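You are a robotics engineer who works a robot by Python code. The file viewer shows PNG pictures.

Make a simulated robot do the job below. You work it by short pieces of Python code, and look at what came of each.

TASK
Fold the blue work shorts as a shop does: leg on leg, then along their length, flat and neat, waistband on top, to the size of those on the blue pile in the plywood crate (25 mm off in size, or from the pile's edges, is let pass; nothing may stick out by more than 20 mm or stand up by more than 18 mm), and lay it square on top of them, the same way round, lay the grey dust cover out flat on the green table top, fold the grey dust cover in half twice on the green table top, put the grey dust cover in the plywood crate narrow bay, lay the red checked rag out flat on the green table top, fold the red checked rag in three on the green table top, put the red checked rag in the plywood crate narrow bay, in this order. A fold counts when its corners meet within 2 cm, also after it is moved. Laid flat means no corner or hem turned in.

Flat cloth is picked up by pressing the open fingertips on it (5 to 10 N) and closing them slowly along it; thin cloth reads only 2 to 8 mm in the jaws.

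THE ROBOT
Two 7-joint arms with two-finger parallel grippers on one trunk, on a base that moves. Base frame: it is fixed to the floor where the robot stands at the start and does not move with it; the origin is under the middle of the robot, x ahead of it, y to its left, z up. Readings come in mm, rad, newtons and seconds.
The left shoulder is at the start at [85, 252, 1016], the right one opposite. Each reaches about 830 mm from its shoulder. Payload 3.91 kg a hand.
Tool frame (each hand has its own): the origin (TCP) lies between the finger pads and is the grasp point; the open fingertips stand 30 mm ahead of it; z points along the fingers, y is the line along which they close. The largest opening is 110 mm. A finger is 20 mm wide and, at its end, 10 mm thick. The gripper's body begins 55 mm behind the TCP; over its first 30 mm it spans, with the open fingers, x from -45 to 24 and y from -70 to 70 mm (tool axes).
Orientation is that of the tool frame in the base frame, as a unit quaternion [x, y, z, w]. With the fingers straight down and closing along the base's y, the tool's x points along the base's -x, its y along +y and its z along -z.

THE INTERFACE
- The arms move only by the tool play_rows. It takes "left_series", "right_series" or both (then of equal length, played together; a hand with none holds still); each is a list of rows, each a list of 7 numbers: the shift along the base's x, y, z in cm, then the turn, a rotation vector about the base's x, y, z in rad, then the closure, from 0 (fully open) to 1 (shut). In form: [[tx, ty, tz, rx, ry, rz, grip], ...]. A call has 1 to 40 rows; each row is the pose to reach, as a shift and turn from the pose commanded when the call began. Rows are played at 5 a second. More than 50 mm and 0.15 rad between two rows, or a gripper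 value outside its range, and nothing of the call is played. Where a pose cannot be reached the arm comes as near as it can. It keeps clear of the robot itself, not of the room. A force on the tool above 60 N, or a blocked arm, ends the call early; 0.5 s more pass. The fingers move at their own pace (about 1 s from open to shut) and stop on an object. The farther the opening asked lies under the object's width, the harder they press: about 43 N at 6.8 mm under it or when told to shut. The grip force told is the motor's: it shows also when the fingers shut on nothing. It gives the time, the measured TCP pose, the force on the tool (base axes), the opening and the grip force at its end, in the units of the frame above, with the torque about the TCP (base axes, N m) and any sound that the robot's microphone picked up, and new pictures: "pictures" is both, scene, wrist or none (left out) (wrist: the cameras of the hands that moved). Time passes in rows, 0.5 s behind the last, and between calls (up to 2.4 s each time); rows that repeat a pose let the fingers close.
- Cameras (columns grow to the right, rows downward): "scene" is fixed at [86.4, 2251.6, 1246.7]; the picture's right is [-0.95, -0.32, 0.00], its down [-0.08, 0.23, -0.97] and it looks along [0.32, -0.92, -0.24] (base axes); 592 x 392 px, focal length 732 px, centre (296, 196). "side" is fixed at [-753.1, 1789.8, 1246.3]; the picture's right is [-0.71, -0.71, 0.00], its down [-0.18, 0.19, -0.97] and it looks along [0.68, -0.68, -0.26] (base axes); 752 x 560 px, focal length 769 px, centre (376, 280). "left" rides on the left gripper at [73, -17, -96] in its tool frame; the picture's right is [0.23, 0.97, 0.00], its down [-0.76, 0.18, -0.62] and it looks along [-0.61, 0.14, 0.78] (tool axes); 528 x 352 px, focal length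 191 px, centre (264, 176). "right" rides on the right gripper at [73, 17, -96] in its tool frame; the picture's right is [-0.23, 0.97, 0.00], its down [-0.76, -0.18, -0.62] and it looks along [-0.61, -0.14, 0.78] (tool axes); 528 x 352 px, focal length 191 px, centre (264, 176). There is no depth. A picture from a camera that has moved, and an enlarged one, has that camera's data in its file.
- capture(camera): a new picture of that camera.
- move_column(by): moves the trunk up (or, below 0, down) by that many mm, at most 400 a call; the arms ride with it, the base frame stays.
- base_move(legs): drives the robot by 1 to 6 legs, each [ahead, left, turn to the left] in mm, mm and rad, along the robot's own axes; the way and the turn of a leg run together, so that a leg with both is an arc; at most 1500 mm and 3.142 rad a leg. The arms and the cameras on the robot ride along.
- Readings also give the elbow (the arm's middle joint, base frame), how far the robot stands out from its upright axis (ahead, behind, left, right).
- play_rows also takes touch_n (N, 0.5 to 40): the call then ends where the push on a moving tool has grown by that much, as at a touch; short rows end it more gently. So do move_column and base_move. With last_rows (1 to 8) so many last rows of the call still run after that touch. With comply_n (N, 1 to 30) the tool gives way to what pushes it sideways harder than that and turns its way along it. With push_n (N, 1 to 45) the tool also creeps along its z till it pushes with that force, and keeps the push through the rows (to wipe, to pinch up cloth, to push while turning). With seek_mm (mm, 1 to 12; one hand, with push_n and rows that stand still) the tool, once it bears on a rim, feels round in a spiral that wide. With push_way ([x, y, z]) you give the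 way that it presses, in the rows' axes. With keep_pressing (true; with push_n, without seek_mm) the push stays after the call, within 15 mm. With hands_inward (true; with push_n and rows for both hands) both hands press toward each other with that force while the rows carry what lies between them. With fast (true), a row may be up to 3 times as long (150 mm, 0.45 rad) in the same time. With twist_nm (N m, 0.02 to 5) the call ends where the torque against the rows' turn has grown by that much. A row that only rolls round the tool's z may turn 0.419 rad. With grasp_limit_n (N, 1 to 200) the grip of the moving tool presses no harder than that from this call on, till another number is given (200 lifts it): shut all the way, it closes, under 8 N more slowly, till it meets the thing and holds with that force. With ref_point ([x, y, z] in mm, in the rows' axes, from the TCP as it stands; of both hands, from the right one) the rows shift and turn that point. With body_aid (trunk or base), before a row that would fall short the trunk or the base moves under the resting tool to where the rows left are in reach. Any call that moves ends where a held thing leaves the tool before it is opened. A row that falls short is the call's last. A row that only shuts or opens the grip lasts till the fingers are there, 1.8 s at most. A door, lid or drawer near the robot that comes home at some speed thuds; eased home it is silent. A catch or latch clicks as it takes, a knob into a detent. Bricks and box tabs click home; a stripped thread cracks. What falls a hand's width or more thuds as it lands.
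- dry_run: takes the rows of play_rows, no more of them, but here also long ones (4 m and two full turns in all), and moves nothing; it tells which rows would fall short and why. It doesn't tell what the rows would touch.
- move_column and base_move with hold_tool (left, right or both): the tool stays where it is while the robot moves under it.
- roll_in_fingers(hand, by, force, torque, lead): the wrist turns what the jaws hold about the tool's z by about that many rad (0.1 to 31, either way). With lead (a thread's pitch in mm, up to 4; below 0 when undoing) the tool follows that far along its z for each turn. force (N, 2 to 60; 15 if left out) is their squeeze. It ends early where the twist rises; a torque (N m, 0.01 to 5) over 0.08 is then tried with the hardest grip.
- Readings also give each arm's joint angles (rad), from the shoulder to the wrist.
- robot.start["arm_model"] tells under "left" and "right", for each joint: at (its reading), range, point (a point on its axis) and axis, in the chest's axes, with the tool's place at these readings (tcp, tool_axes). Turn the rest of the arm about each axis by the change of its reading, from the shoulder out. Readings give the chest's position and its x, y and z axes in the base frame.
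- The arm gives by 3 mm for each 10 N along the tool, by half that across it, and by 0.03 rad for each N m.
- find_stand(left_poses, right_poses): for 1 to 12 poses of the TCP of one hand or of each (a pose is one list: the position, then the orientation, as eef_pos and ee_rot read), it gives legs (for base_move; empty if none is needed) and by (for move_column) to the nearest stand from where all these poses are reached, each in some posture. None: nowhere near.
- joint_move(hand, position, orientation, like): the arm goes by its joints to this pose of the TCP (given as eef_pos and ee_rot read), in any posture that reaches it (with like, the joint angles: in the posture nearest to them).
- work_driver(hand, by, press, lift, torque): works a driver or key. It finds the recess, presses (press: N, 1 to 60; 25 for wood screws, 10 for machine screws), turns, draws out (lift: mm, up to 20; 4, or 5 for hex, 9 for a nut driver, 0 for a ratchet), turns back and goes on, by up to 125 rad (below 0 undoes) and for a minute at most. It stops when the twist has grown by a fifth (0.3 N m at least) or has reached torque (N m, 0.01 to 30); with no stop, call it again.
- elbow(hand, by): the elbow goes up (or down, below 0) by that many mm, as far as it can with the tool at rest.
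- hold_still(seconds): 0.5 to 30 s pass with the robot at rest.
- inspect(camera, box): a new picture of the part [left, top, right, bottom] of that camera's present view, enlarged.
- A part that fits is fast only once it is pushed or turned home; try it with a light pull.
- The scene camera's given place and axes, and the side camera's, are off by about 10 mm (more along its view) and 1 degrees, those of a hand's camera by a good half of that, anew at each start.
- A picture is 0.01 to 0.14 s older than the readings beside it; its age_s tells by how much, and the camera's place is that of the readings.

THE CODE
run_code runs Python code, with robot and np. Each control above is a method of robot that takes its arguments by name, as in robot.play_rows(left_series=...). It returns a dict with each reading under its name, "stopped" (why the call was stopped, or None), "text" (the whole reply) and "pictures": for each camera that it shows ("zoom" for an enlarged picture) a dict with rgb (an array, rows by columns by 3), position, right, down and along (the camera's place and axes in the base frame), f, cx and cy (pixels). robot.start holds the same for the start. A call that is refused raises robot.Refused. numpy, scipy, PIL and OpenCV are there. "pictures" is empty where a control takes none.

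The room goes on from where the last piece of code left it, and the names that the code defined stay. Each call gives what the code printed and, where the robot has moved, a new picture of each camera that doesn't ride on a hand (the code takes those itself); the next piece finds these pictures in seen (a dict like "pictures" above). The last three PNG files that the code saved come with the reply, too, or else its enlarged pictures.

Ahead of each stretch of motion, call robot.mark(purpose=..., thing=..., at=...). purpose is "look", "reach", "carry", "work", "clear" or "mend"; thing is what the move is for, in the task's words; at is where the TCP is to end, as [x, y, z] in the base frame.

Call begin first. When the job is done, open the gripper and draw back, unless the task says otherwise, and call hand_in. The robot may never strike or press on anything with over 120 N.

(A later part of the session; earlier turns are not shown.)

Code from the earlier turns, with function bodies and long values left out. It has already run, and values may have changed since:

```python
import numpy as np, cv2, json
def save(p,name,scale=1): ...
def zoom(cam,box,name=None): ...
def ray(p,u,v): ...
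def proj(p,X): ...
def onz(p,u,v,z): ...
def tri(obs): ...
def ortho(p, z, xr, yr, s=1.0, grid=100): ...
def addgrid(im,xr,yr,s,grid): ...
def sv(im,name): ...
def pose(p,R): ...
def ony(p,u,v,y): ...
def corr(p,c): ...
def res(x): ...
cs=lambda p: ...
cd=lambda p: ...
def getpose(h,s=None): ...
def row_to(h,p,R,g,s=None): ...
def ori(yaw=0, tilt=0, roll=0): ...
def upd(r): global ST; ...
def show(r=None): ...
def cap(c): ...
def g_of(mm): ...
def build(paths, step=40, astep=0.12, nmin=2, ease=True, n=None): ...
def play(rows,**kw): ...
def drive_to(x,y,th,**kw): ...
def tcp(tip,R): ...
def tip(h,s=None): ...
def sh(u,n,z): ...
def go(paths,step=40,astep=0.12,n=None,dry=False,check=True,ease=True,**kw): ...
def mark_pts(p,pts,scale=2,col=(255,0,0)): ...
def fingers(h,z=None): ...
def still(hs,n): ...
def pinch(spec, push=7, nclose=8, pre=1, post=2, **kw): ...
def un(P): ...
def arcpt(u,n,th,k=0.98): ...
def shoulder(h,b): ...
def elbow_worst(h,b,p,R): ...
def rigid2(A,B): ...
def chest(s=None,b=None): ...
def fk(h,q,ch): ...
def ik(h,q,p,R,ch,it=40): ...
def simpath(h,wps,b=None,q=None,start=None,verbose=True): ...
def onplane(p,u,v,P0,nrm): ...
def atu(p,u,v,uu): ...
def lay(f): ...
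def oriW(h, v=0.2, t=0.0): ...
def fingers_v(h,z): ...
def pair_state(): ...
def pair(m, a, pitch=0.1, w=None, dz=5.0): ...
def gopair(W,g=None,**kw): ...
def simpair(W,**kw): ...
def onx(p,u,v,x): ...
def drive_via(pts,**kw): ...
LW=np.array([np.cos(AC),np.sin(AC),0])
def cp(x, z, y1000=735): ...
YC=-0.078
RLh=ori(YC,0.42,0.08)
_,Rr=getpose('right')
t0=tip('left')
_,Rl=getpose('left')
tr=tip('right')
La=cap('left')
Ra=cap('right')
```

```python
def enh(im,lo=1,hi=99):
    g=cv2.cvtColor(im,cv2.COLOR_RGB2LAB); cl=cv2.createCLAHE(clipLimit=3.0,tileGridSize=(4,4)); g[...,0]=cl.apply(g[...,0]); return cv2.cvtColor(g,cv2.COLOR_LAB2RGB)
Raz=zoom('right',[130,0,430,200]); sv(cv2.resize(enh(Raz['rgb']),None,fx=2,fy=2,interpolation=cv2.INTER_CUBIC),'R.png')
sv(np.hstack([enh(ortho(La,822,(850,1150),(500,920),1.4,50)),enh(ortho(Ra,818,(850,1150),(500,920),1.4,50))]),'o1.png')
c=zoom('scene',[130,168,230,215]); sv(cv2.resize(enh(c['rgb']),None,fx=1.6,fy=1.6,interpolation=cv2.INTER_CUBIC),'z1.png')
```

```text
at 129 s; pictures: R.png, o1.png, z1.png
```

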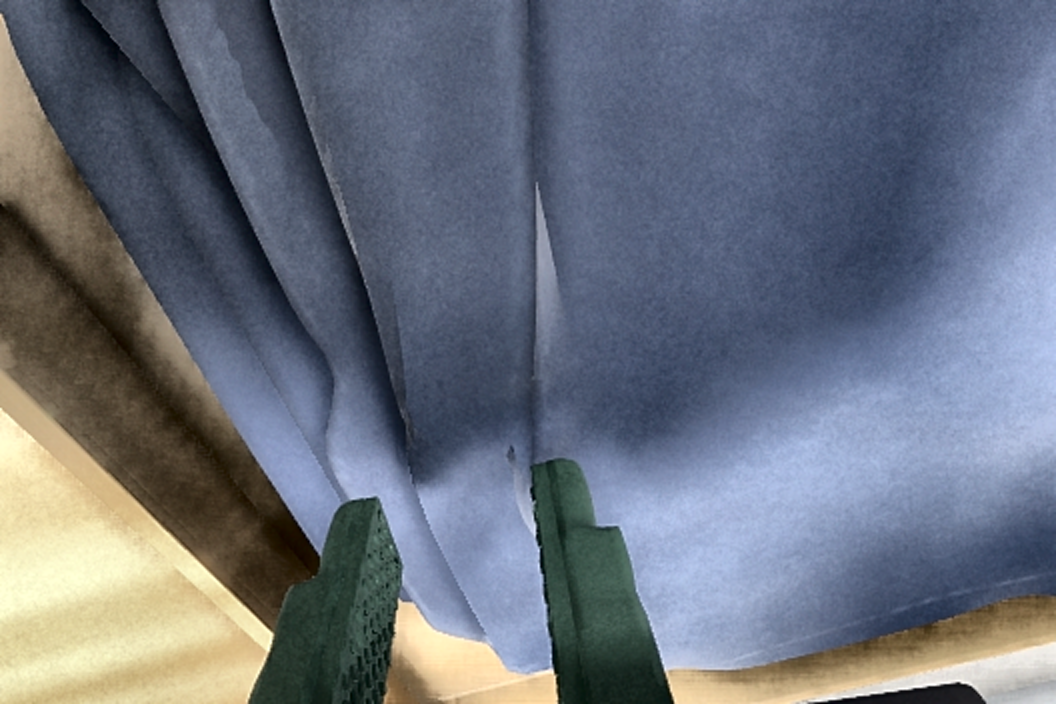

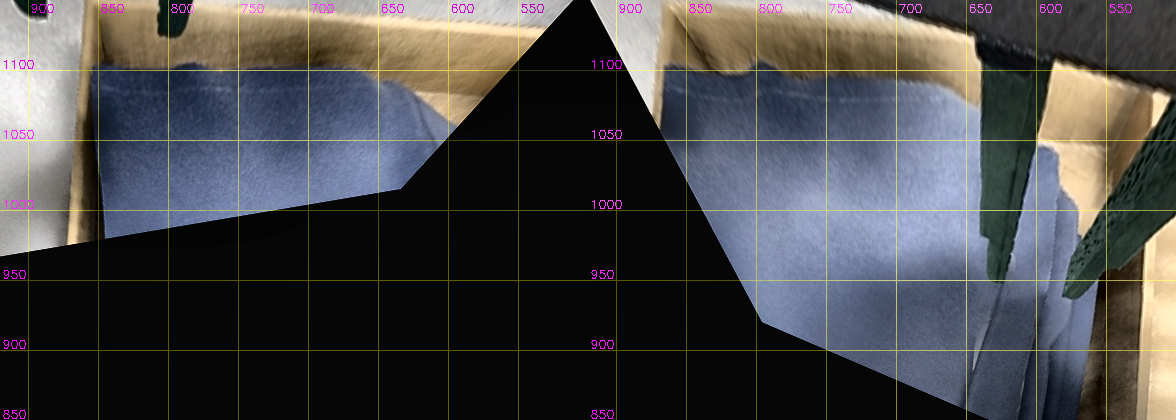

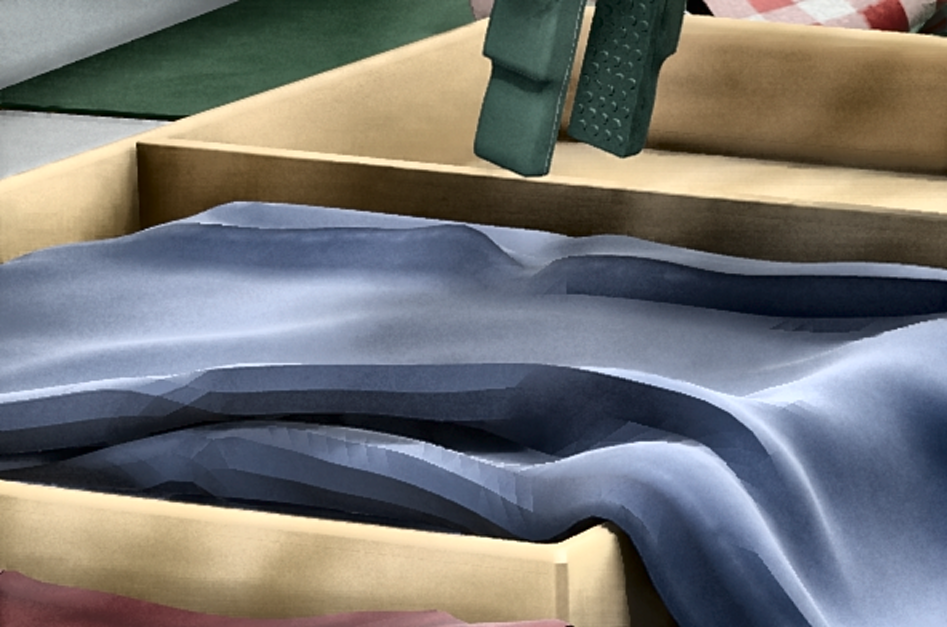

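```python
Rr2=ori(YC-0.1,0.2,0.0)
go({'right':[(tcp([902,636,850],Rr2),Rr2,g_of(32)),(tcp([902,636,831],Rr2),Rr2,None)]},step=12)
r=play(still(['right'],4),push_n=3,push_way=[0,0,-1]); show(); print(tip('right'))
r=pinch({'right':-LW*6},push=3,push_way=[0,0,-1],nclose=6,post=3)
Ra=cap('right'); save(Ra,'R.png',2)
c=zoom('scene',[130,168,230,215],'z1.png')
```

```text
stopped: None | base [354.5, 748.5, 0.001] chest [418.4, 750.3, 1050.6] out [700.0, 320.0, 390.0, 460.0]
left [1026.6, 831.1, 937.0] z [ 0.42  0.04 -0.91] y [0.05 1.   0.07] F [0.1, -0.4, 0.2] open 40.0 gf 0.1 elb [761.9, 1065.9, 1067.9] q [ 2.23  0.28 -1.48  1.29  1.23 -1.51  0.94]
right [895.4, 637.2, 860.6] z [ 0.19 -0.03 -0.98] y [0.17 0.98 0.  ] F [0.4, 0.3, 0.2] open 32.0 gf 0.0 elb [737.8, 361.0, 1013.0] q [ 2.06  0.51 -1.42  1.79 -1.83  1.66 -1.72]
stopped: None | base [354.5, 748.5, 0.001] chest [418.3, 750.3, 1050.6] out [700.0, 320.0, 390.0, 460.0]
left [1026.6, 831.2, 937.0] z [ 0.42  0.04 -0.91] y [0.05 1.   0.07] F [0.1, -0.4, 0.2] open 40.0 gf 0.1 elb [761.9, 1065.9, 1067.9] q [ 2.23  0.28 -1.48  1.29  1.23 -1.51  0.94]
right [895.9, 636.5, 856.1] z [ 0.19 -0.03 -0.98] y [0.17 0.98 0.01] F [0.3, 0.4, 0.6] open 32.0 gf 0.1 elb [736.9, 359.9, 1011.0] q [ 2.05  0.51 -1.43  1.79 -1.84  1.65 -1.72]
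[901.7   635.631 826.679]
stopped: None | base [354.5, 748.5, 0.001] chest [418.1, 750.5, 1050.6] out [700.0, 320.0, 390.0, 460.0]
left [1026.4, 831.3, 937.1] z [ 0.42  0.04 -0.91] y [0.05 1.   0.07] F [0.1, -0.4, 0.3] open 40.0 gf 0.1 elb [761.9, 1065.9, 1067.9] q [ 2.23  0.28 -1.48  1.29  1.23 -1.51  0.94]
right [895.1, 631.4, 851.8] z [ 0.19 -0.02 -0.98] y [0.17 0.98 0.01] F [-0.1, 2.0, 2.7] open 2.2 gf 42.8 elb [735.0, 355.0, 1009.0] q [ 2.04  0.53 -1.43  1.8  -1.84  1.64 -1.73]
at 134 s; pictures: scene, side, R.png, z1.png
```

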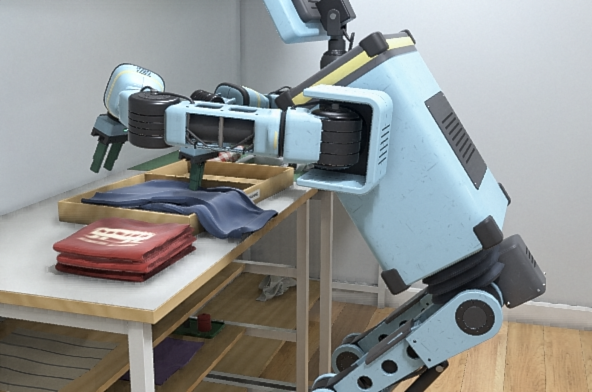

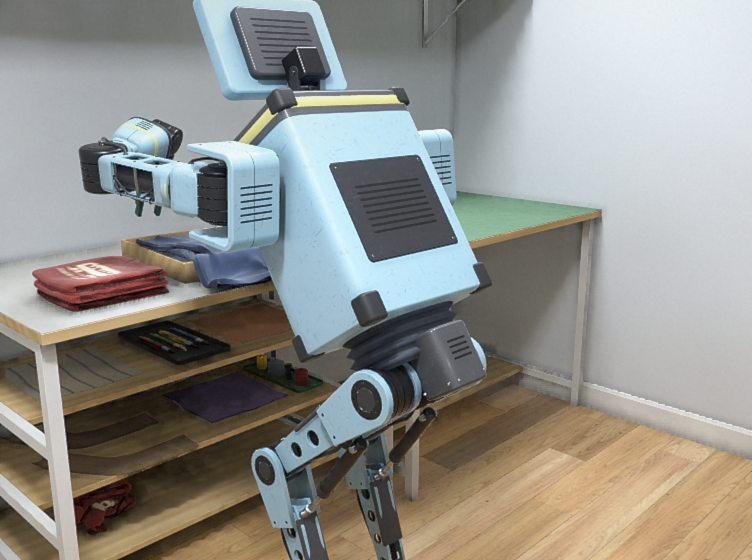

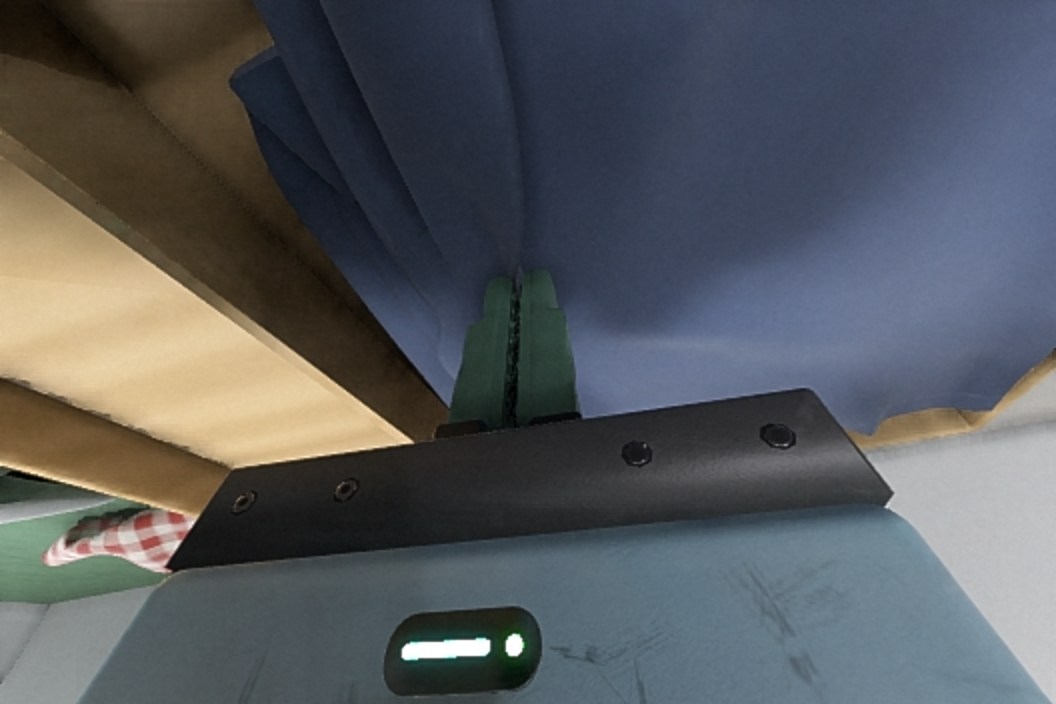

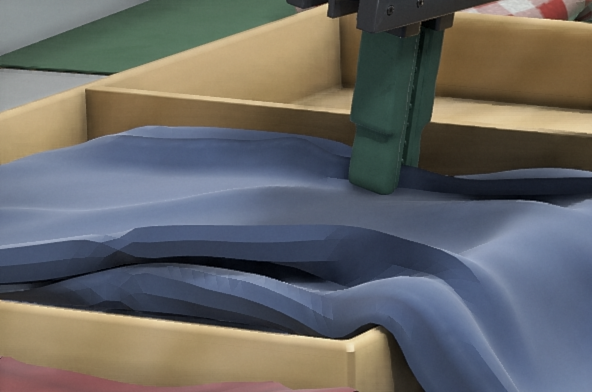

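```python
tr=tip('right'); print(tr)
Rr3=ori(YC-0.1,0.2,0.2); Rr4=ori(YC-0.1,0.2,0.5)
go({'right':[(tcp([901,615,850],Rr3),Rr3,None),(tcp([901,578,846],Rr4),Rr4,None)]},step=9)
Ra=cap('right'); sv(cv2.resize(enh(Ra['rgb']),None,fx=2,fy=2,interpolation=cv2.INTER_CUBIC),'R.png')
La=cap('left'); save(La,'L.png',2)
c=zoom('scene',[80,160,260,245],'z1.png')
```

```text
[900.91  630.65  822.378]
stopped: None | base [354.5, 748.5, 0.001] chest [418.3, 750.2, 1050.6] out [700.0, 320.0, 390.0, 580.0]
left [1026.6, 831.1, 937.0] z [ 0.42  0.04 -0.91] y [0.05 1.   0.07] F [-0.1, -0.5, 0.4] open 40.0 gf 0.1 elb [761.9, 1065.9, 1067.9] q [ 2.23  0.28 -1.48  1.29  1.23 -1.51  0.94]
right [893.4, 564.4, 870.6] z [ 0.26  0.44 -0.86] y [0.06 0.88 0.47] F [0.0, 0.6, -0.2] open 2.2 gf 43.0 elb [649.1, 249.1, 983.1] q [ 1.85  0.93 -1.2   1.94 -1.66  1.22 -2.05]
at 136 s; pictures: scene, side, R.png, L.png, z1.png
```

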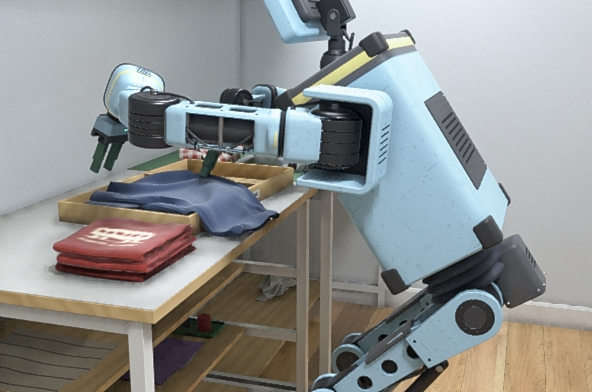

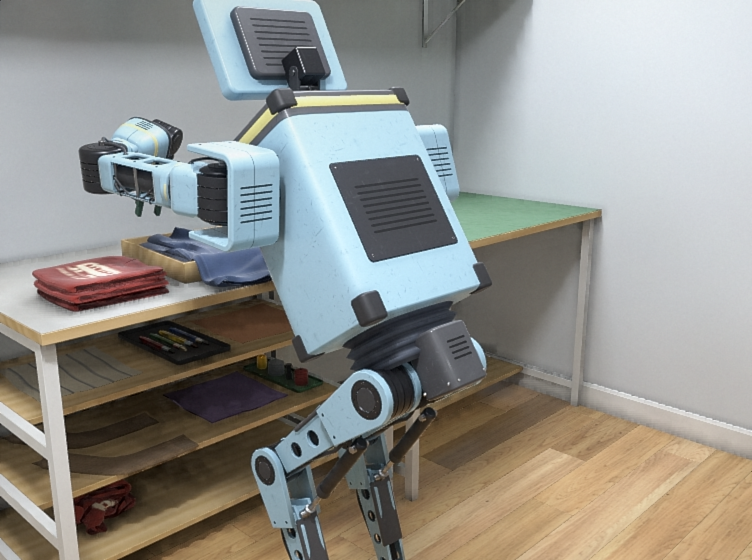

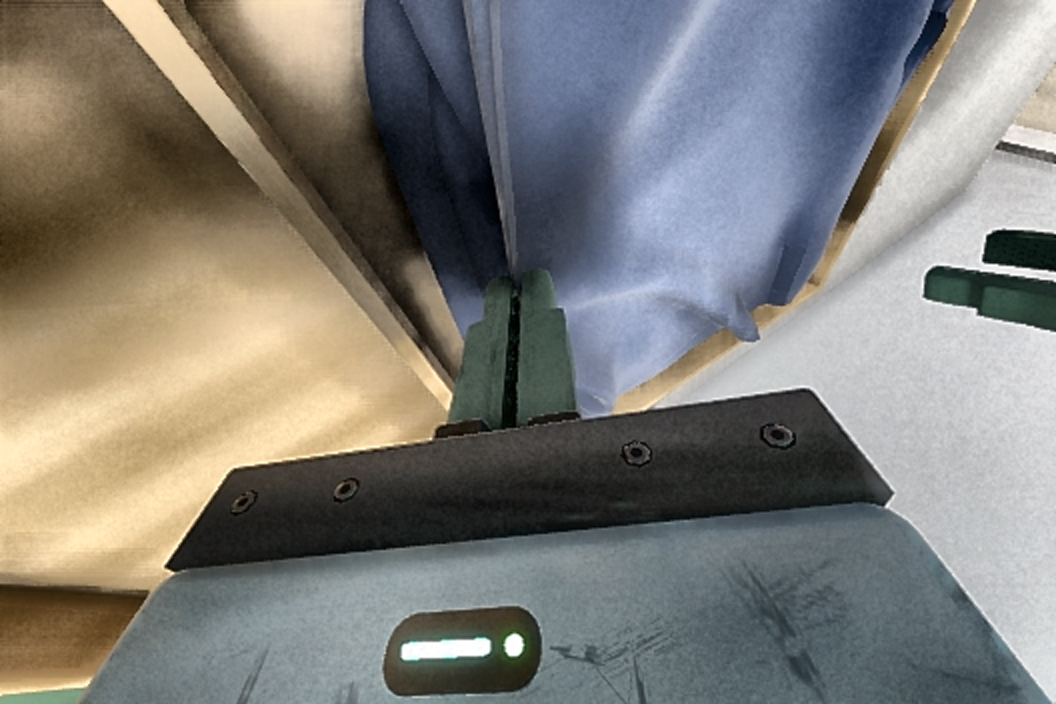

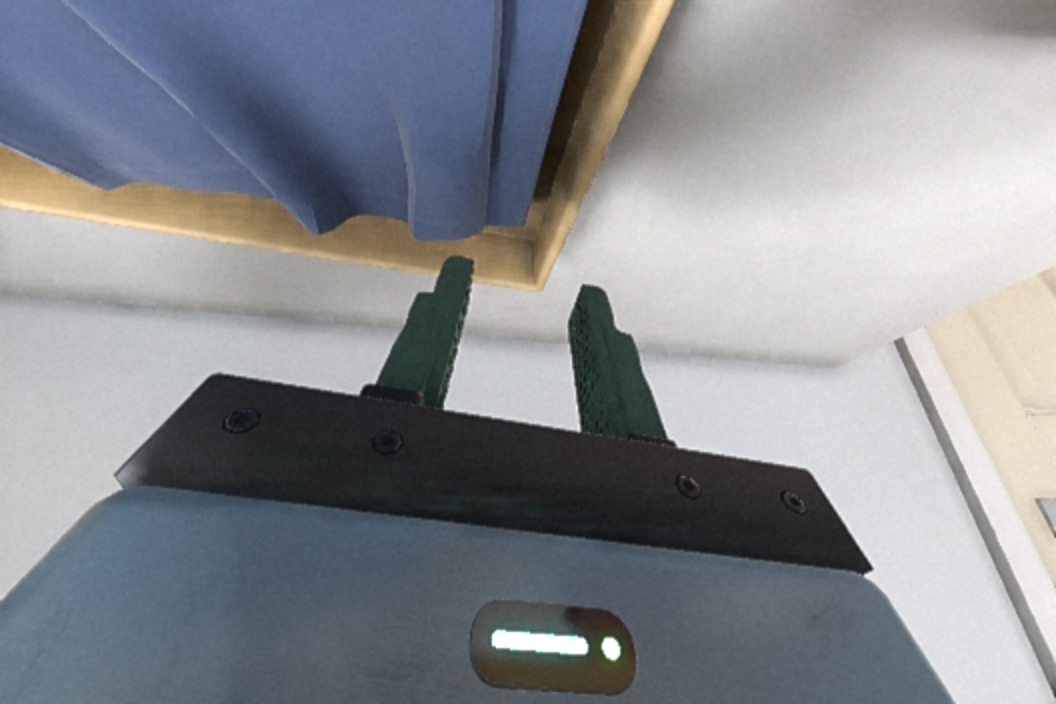

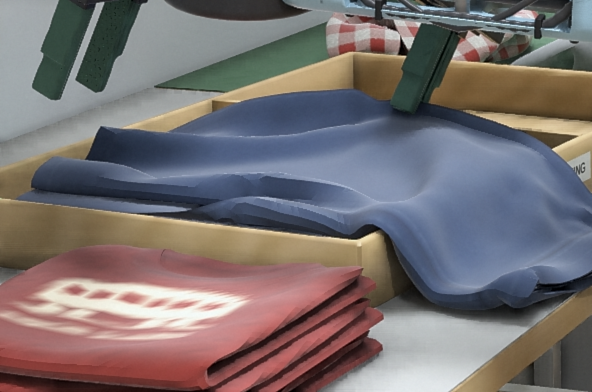

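```python
go({'right':[(tcp([903,590,829],Rr4),Rr4,None)]},step=8)
Ra=cap('right'); sv(cv2.resize(enh(Ra['rgb']),None,fx=2,fy=2,interpolation=cv2.INTER_CUBIC),'R.png')
La=cap('left'); Laz=zoom('left',[60,0,330,180]); sv(cv2.resize(enh(Laz['rgb']),None,fx=2,fy=2,interpolation=cv2.INTER_CUBIC),'L.png')
c=zoom('scene',[80,165,200,225]); sv(cv2.resize(enh(c['rgb']),None,fx=1.6,fy=1.6,interpolation=cv2.INTER_CUBIC),'z1.png')
```

```text
stopped: None | base [354.5, 748.5, 0.001] chest [418.4, 750.4, 1050.6] out [700.0, 320.0, 390.0, 570.0]
left [1026.7, 831.1, 937.0] z [ 0.42  0.04 -0.91] y [0.05 1.   0.07] F [0.0, -0.7, 0.4] open 40.0 gf 0.0 elb [761.9, 1065.9, 1067.9] q [ 2.23  0.28 -1.48  1.29  1.23 -1.51  0.94]
right [895.9, 576.5, 856.1] z [ 0.26  0.43 -0.86] y [0.06 0.88 0.46] F [0.7, -0.6, 1.7] open 2.2 gf 43.5 elb [655.0, 256.0, 976.0] q [ 1.83  0.9  -1.22  1.94 -1.7   1.2  -2.03]
at 137 s; pictures: scene, side, R.png, L.png, z1.png
```

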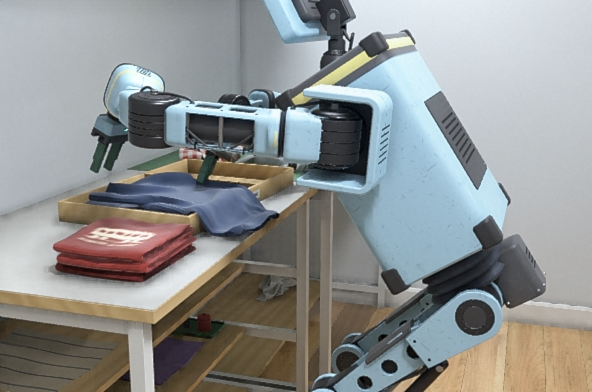

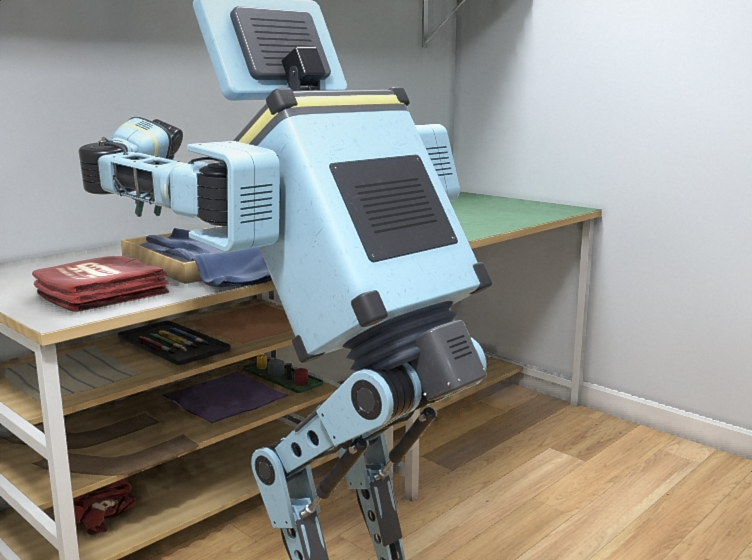

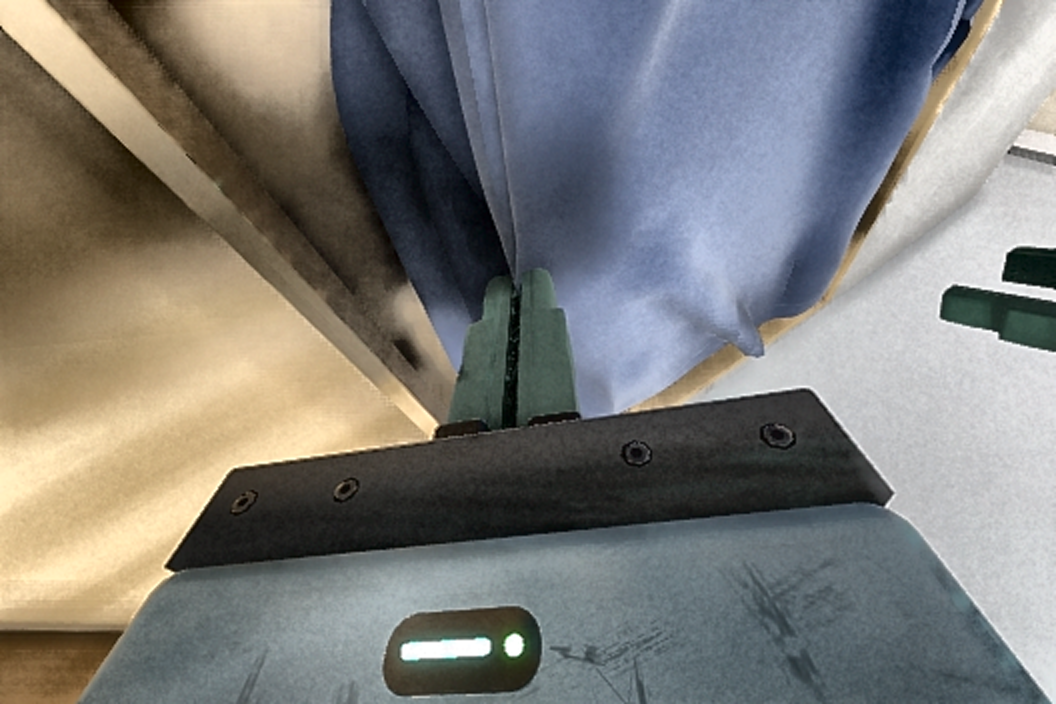

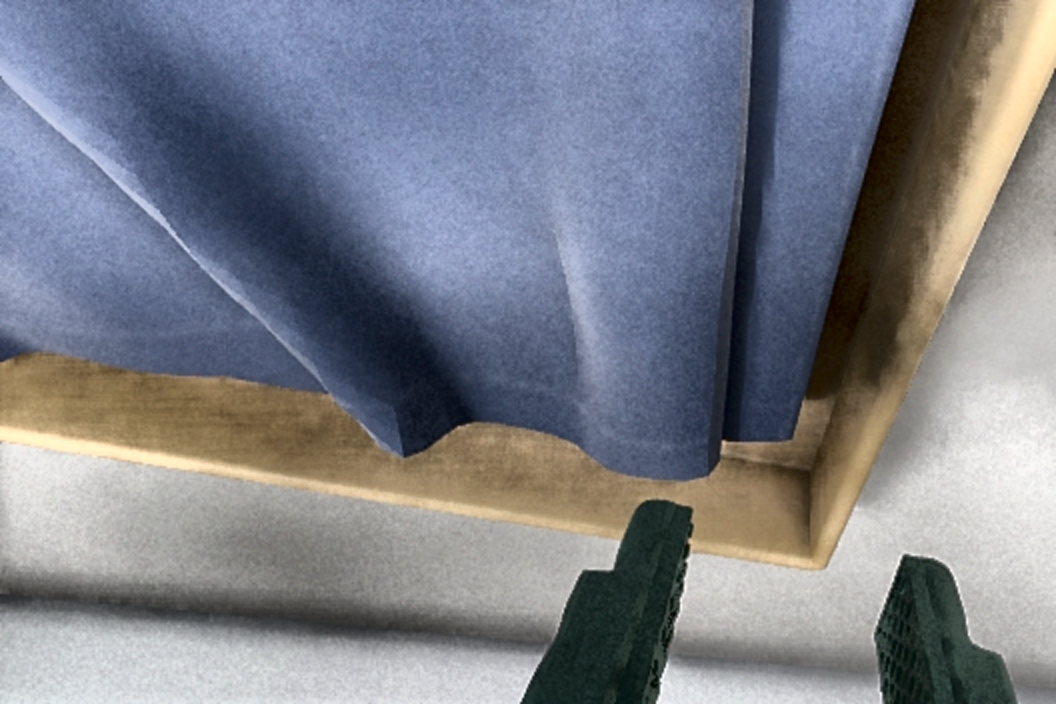

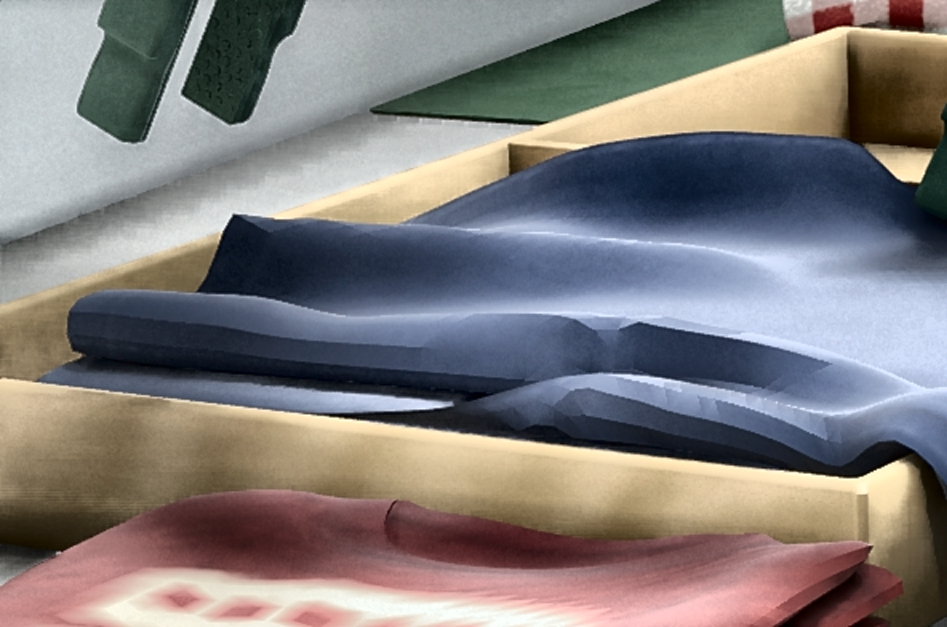

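```python
e1=onz(Laz,735/2,290/2,836); e2=onz(Laz,722/2,440/2,836); print(e1,e2,onz(Laz,830/2,280/2,822))
ye=np.interp(1055,[e1[0],e2[0]],[e1[1],e2[1]]); print(ye)
go({'left':[(tcp([1056,ye-13,862],RLh),RLh,g_of(42)),(tcp([1057,ye-13,836],RLh),RLh,None)]},step=14)
r=play(still(['left'],4),push_n=4,push_way=[0,0,-1]); show(); print(tip('left'))
r=pinch({'left':LW*12},push=4,push_way=[0,0,-1],nclose=7,post=3)
La=zoom('left',[150,60,400,230]); save(La,'L.png',2)
c=zoom('scene',[80,160,200,230],'z1.png')
```

```text
[1031.874  815.109  836.   ] [1078.125  815.23   836.   ] [1035.205  837.679  822.   ]
815.1693188349477
stopped: None | base [354.5, 748.5, 0.001] chest [418.3, 750.3, 1050.6] out [710.0, 320.0, 350.0, 570.0]
left [1044.4, 800.6, 863.7] z [ 0.41  0.04 -0.91] y [0.05 1.   0.07] F [0.0, -0.3, 0.2] open 40.0 gf 0.1 elb [767.9, 1029.0, 1028.1] q [ 2.12  0.17 -1.51  1.14  1.14 -1.4   0.93]
right [895.6, 576.1, 855.7] z [ 0.25  0.44 -0.86] y [0.06 0.88 0.47] F [0.6, -0.6, 1.6] open 2.2 gf 42.7 elb [654.0, 255.0, 974.9] q [ 1.83  0.9  -1.21  1.93 -1.7   1.2  -2.03]
stopped: None | base [354.5, 748.5, 0.001] chest [418.1, 750.4, 1050.7] out [710.0, 320.0, 350.0, 570.0]
left [1044.0, 800.7, 858.9] z [ 0.41  0.04 -0.91] y [0.05 1.   0.07] F [0.4, 0.2, 3.5] open 40.0 gf 0.2 elb [767.7, 1029.1, 1025.0] q [ 2.11  0.17 -1.51  1.14  1.13 -1.4   0.93]
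right [895.5, 576.1, 855.8] z [ 0.26  0.44 -0.86] y [0.06 0.88 0.47] F [0.7, -0.5, 1.8] open 2.2 gf 43.1 elb [654.0, 255.0, 974.9] q [ 1.83  0.9  -1.22  1.93 -1.7   1.2  -2.03]
[1056.196  801.899  831.517]
stopped: None | base [354.5, 748.5, 0.001] chest [418.0, 750.2, 1050.6] out [710.0, 320.0, 360.0, 570.0]
left [1044.8, 812.0, 857.5] z [ 0.41  0.04 -0.91] y [0.05 1.   0.06] F [-0.4, -1.8, 3.2] open 2.2 gf 43.3 elb [766.7, 1039.1, 1023.1] q [ 2.1   0.2  -1.5   1.16  1.13 -1.4   0.92]
right [895.4, 576.0, 855.8] z [ 0.26  0.44 -0.86] y [0.06 0.88 0.47] F [0.7, -0.5, 1.5] open 2.2 gf 43.1 elb [654.0, 255.0, 974.9] q [ 1.83  0.9  -1.22  1.93 -1.7   1.2  -2.03]
at 143 s; pictures: scene, side, L.png, z1.png
```

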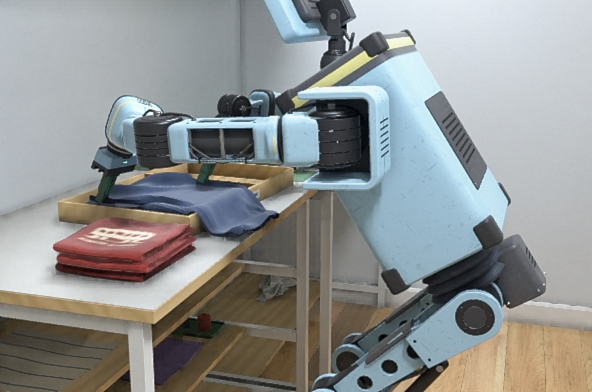

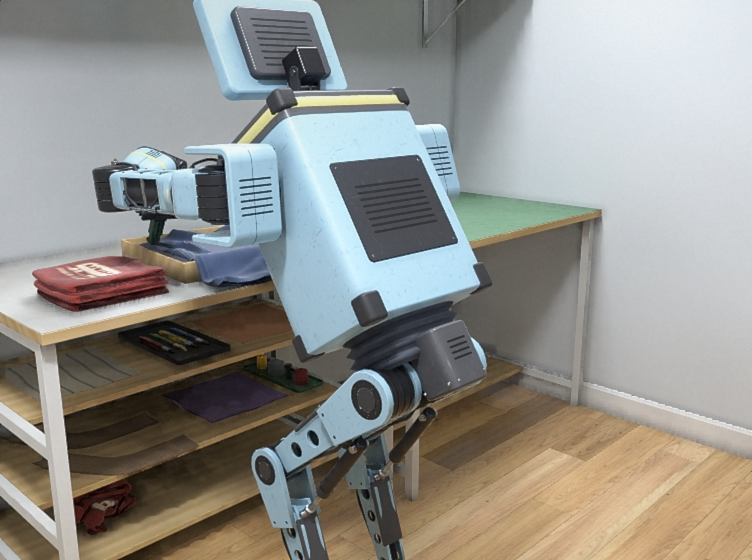

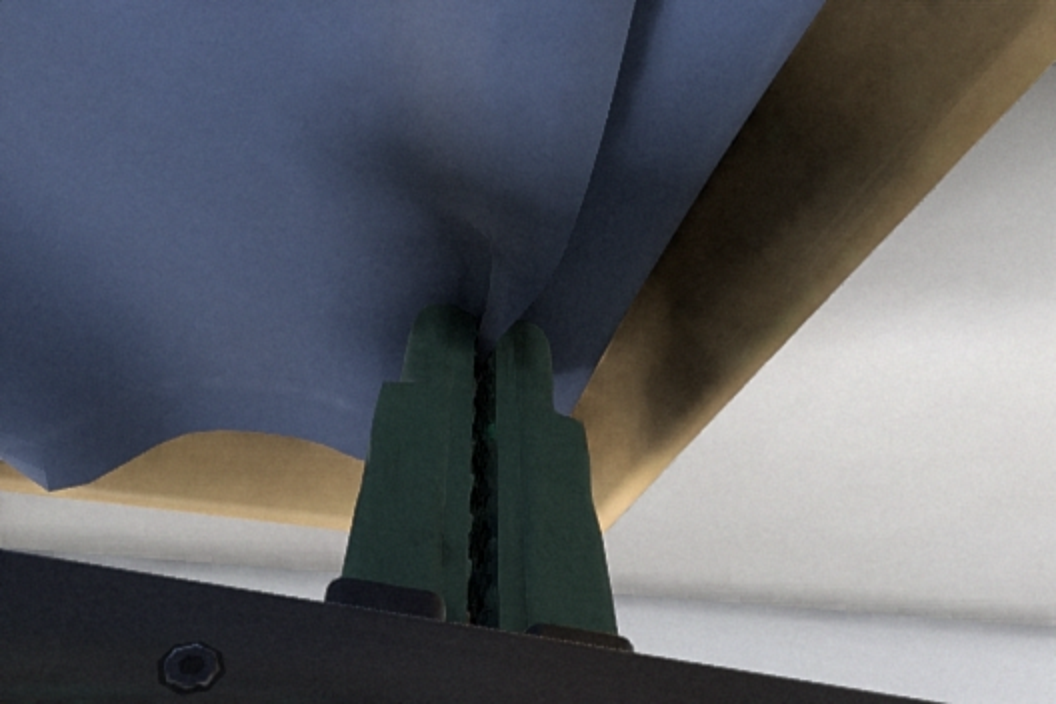

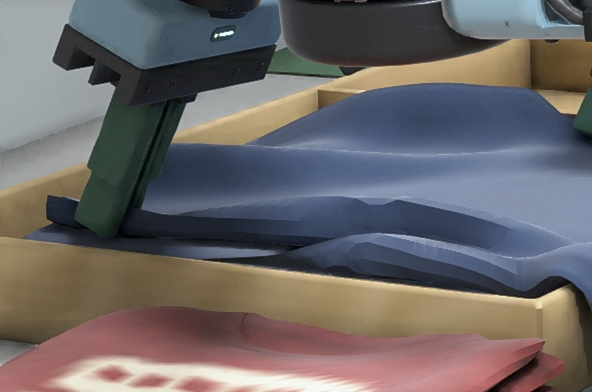

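```python
t0=tip('left'); _,Rl=getpose('left'); tr=tip('right')
go({'left':[(tcp(t0+[0,3,8],Rl),Rl,None),(tcp(t0+[0,12,7],Rl),Rl,None)],'right':[(tcp(tr+[0,0,3],Rr4),Rr4,None),(tcp(tr+[1,-2,5],Rr4),Rr4,None)]},step=4)
tr=tip('right')
go({'right':[(tcp(tr+[0,-3,6],Rr4),Rr4,g_of(26)),(tcp(tr+[0,-25,40],Rr4),Rr4,g_of(34)),(tcp(tr+[10,-15,85],Rr3),Rr3,None)]},n=8)
Ra=cap('right'); sv(cv2.resize(enh(Ra['rgb']),None,fx=2,fy=2,interpolation=cv2.INTER_CUBIC),'R.png')
La=cap('left'); save(La,'L.png',2)
c=zoom('scene',[80,160,260,245],'z1.png')
```

```text
stopped: None | base [354.5, 748.5, 0.001] chest [418.3, 750.3, 1050.6] out [710.0, 320.0, 370.0, 570.0]
left [1045.1, 824.5, 863.2] z [ 0.41  0.04 -0.91] y [0.05 1.   0.07] F [-0.2, -1.3, 0.5] open 2.2 gf 43.1 elb [766.0, 1050.0, 1025.1] q [ 2.11  0.23 -1.49  1.19  1.13 -1.41  0.91]
right [896.3, 574.4, 860.1] z [ 0.25  0.44 -0.86] y [0.06 0.88 0.47] F [0.2, 0.7, -0.3] open 2.2 gf 43.5 elb [653.9, 255.1, 976.9] q [ 1.83  0.9  -1.21  1.93 -1.69  1.21 -2.03]
stopped: None | base [354.5, 748.5, 0.001] chest [418.6, 750.5, 1049.1] out [710.0, 320.0, 370.0, 530.0]
left [1045.2, 824.7, 863.4] z [ 0.41  0.04 -0.91] y [0.05 1.   0.07] F [-0.1, -1.0, 0.2] open 2.2 gf 43.6 elb [766.0, 1050.0, 1025.1] q [ 2.11  0.23 -1.49  1.19  1.13 -1.41  0.91]
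right [906.9, 568.0, 948.2] z [ 0.23  0.16 -0.96] y [0.13 0.97 0.19] F [0.2, 0.0, -0.1] open 34.6 gf 0.0 elb [698.0, 292.9, 1040.1] q [ 2.13  0.75 -1.25  1.83 -1.65  1.61 -1.93]
at 147 s; pictures: scene, side, R.png, L.png, z1.png
```

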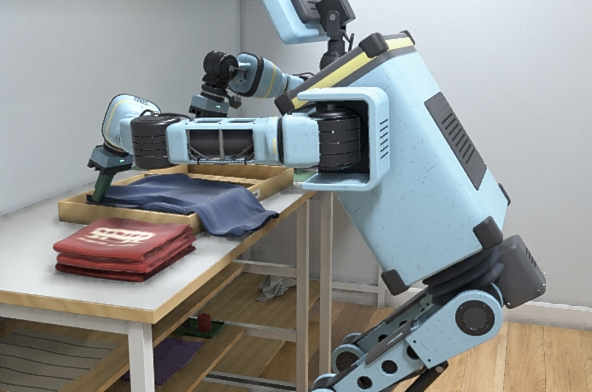

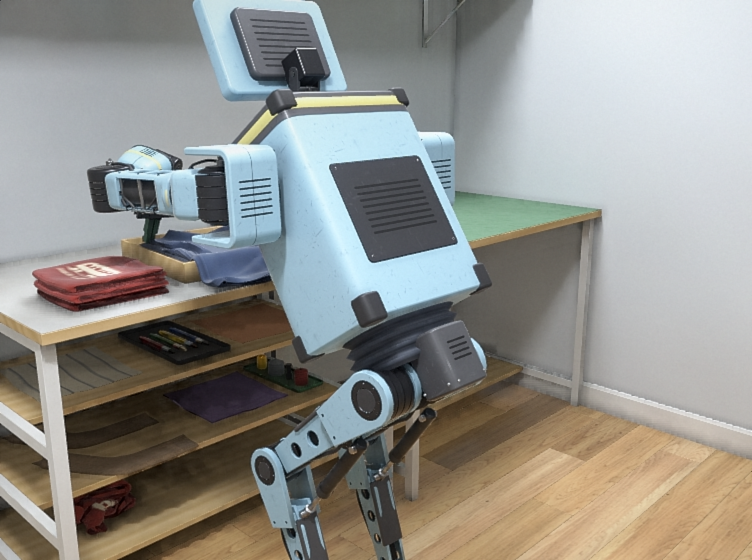

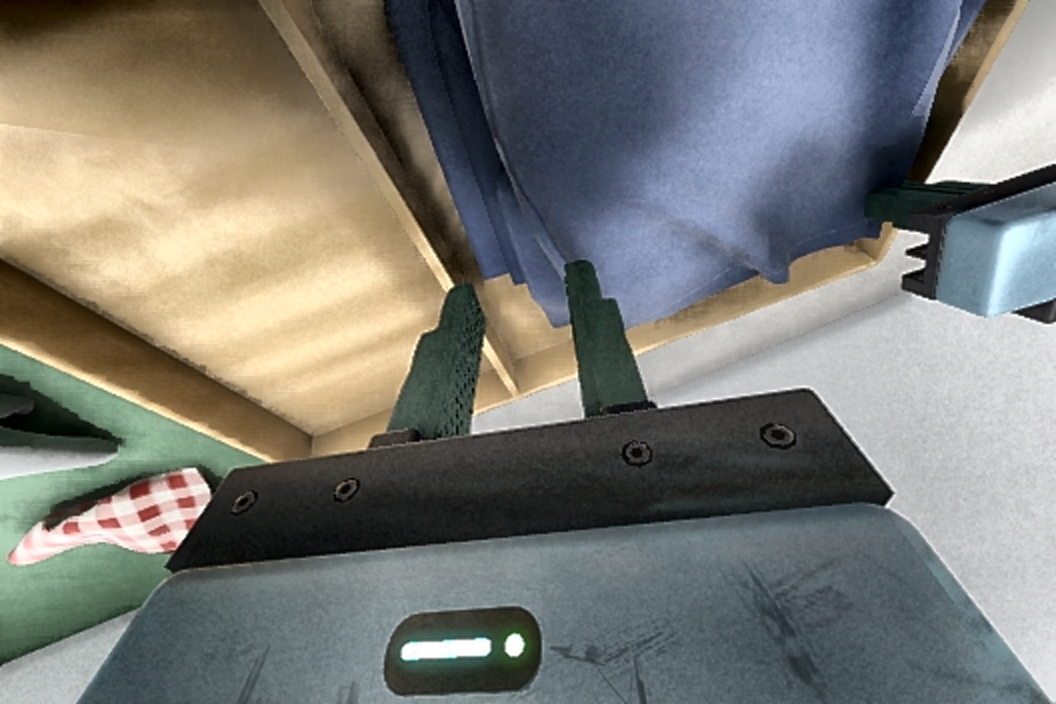

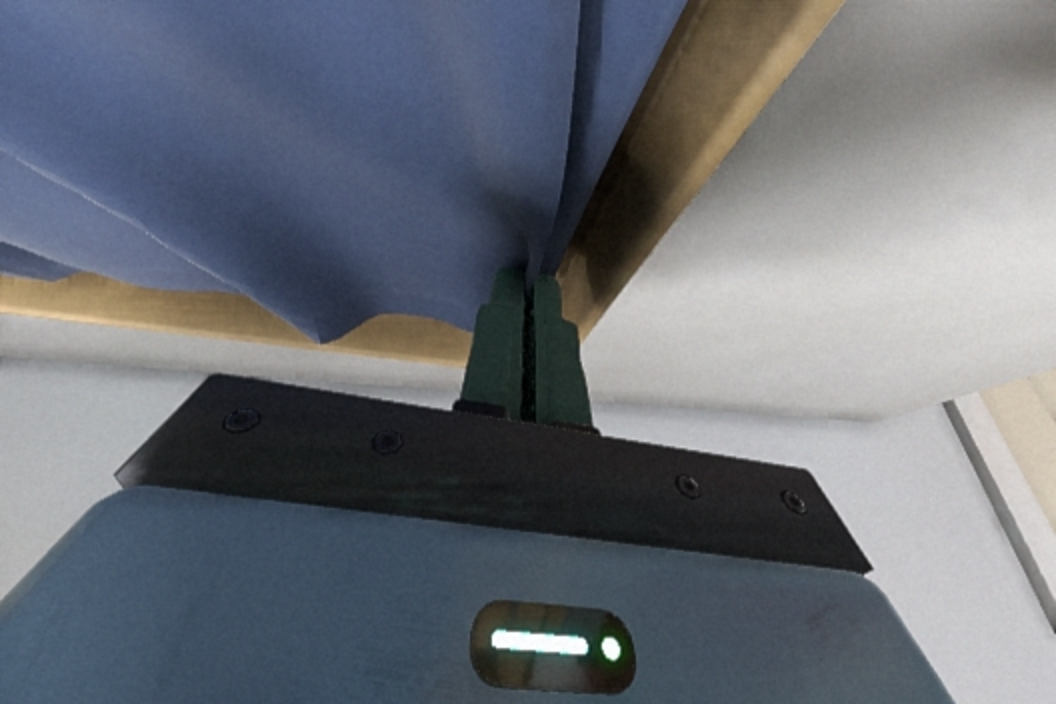

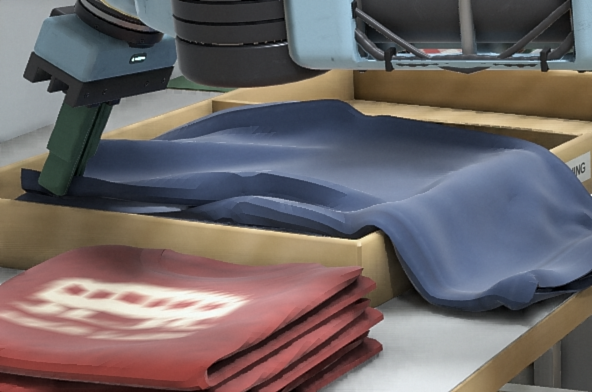

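```python
Raz=zoom('right',[200,20,380,180]); sv(cv2.resize(enh(Raz['rgb']),None,fx=2,fy=2,interpolation=cv2.INTER_CUBIC),'R.png')
c=zoom('scene',[115,165,205,205]); sv(cv2.resize(enh(c['rgb']),None,fx=1.6,fy=1.6,interpolation=cv2.INTER_CUBIC),'z1.png')
Ro=ortho(Ra,828,(830,1150),(500,920),1.6,50); sv(enh(Ro),'o1.png')
```

```text
at 147 s; pictures: R.png, z1.png, o1.png
```

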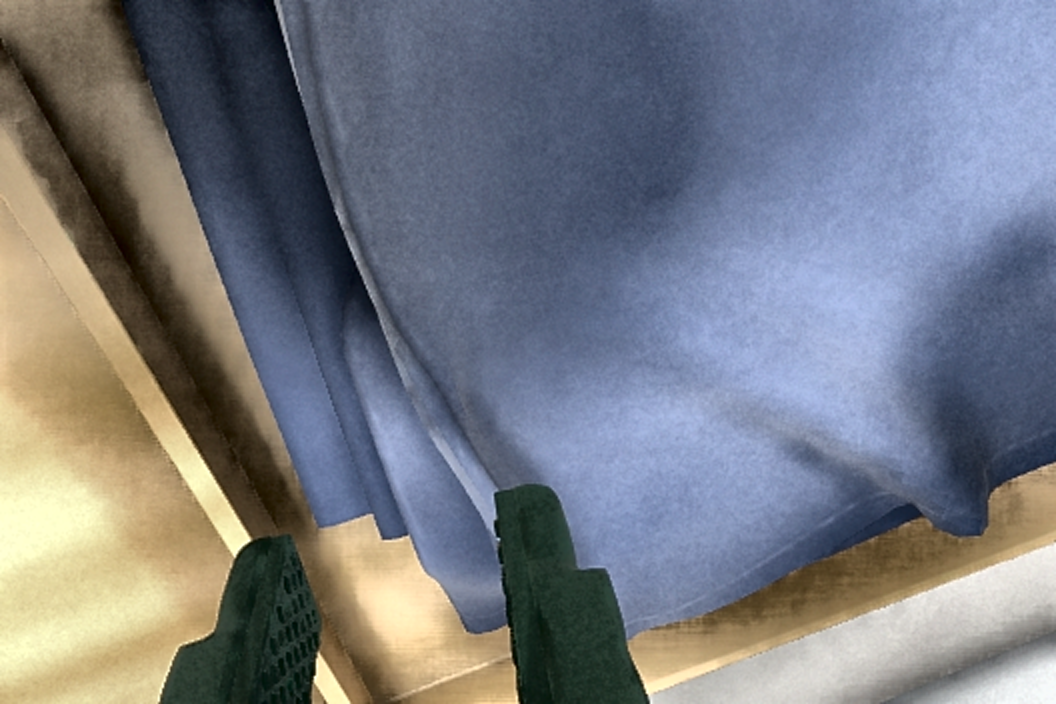

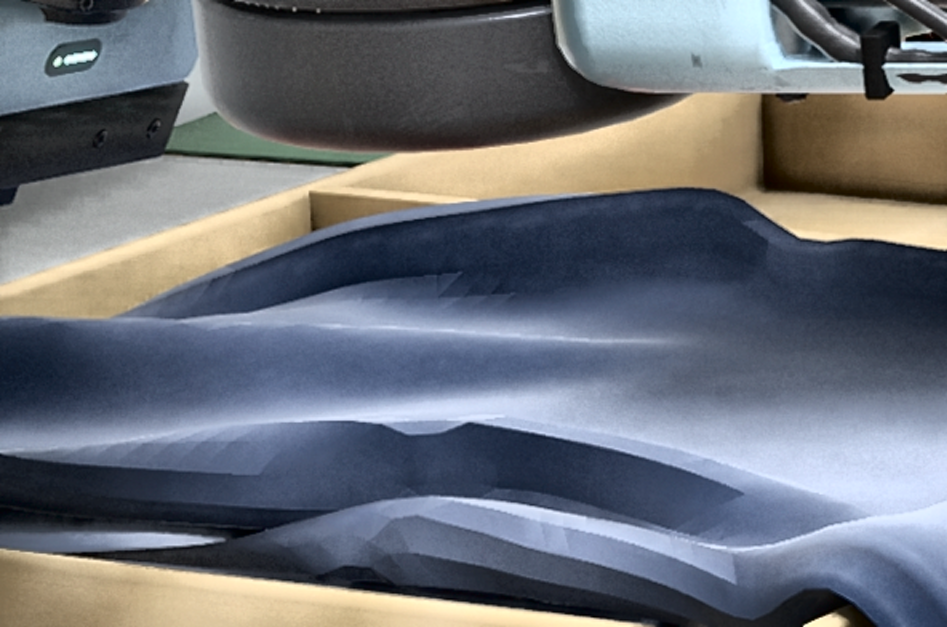

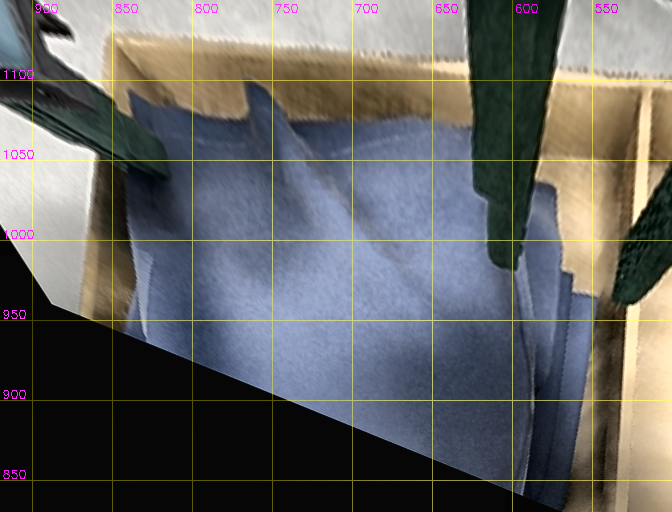

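```python
for uv,y in (((130,315),625),((230,265),615),((330,228),606),((500,200),598),((700,188),594)): print(ony(cs(c),uv[0]/1.6,uv[1]/1.6,y))
for uv in ((340,215),(400,350),(450,420),(497,490)): print([onz(Raz,uv[0]/2,uv[1]/2,z).round(0) for z in (830,845)])
```

```text
[1092.163  625.     820.453]
[1069.195  615.     832.822]
[1045.829  606.     842.108]
[1002.56   598.     850.726]
[949.549 594.    856.742]
[array([890., 587., 830.]), array([885., 587., 845.])]
[array([925., 588., 830.]), array([917., 588., 845.])]
[array([950., 593., 830.]), array([940., 592., 845.])]
[array([979., 599., 830.]), array([966., 597., 845.])]
at 147 s; pictures: none, as the robot has not moved
```

```python
Rr5=ori(YC+0.1,0.3,0.05)
simpath('right',[(tcp([1020,607,828],Rr5),Rr5)])
go({'right':[(tcp([1010,607,880],Rr5),Rr5,g_of(48)),(tcp([1022,607,829],Rr5),Rr5,None)]},step=22)
Ra=cap('right'); sv(cv2.resize(enh(Ra['rgb']),None,fx=2,fy=2,interpolation=cv2.INTER_CUBIC),'R.png')
c=zoom('scene',[80,160,260,245],'z1.png')
```

```text
right q [ 2.05  0.47 -1.4   1.4  -1.88  1.44 -2.26] min margin 0.43 j6 err 0 elbow [ 743.  372. 1010.] min y 310 z 1010
stopped: None | base [354.5, 748.5, 0.001] chest [418.6, 750.5, 1049.2] out [710.0, 320.0, 370.0, 450.0]
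left [1045.2, 824.8, 863.1] z [ 0.41  0.04 -0.91] y [0.05 1.   0.07] F [-0.5, -1.1, 0.3] open 2.2 gf 43.0 elb [766.0, 1050.0, 1025.1] q [ 2.11  0.23 -1.49  1.19  1.13 -1.41  0.91]
right [1013.8, 605.5, 857.6] z [ 0.29  0.06 -0.96] y [-0.04  1.    0.05] F [0.2, -0.2, 0.2] open 48.2 gf 0.1 elb [744.1, 375.0, 1010.1] q [ 2.05  0.47 -1.4   1.37 -1.88  1.44 -2.27]
at 149 s; pictures: scene, side, R.png, z1.png
```

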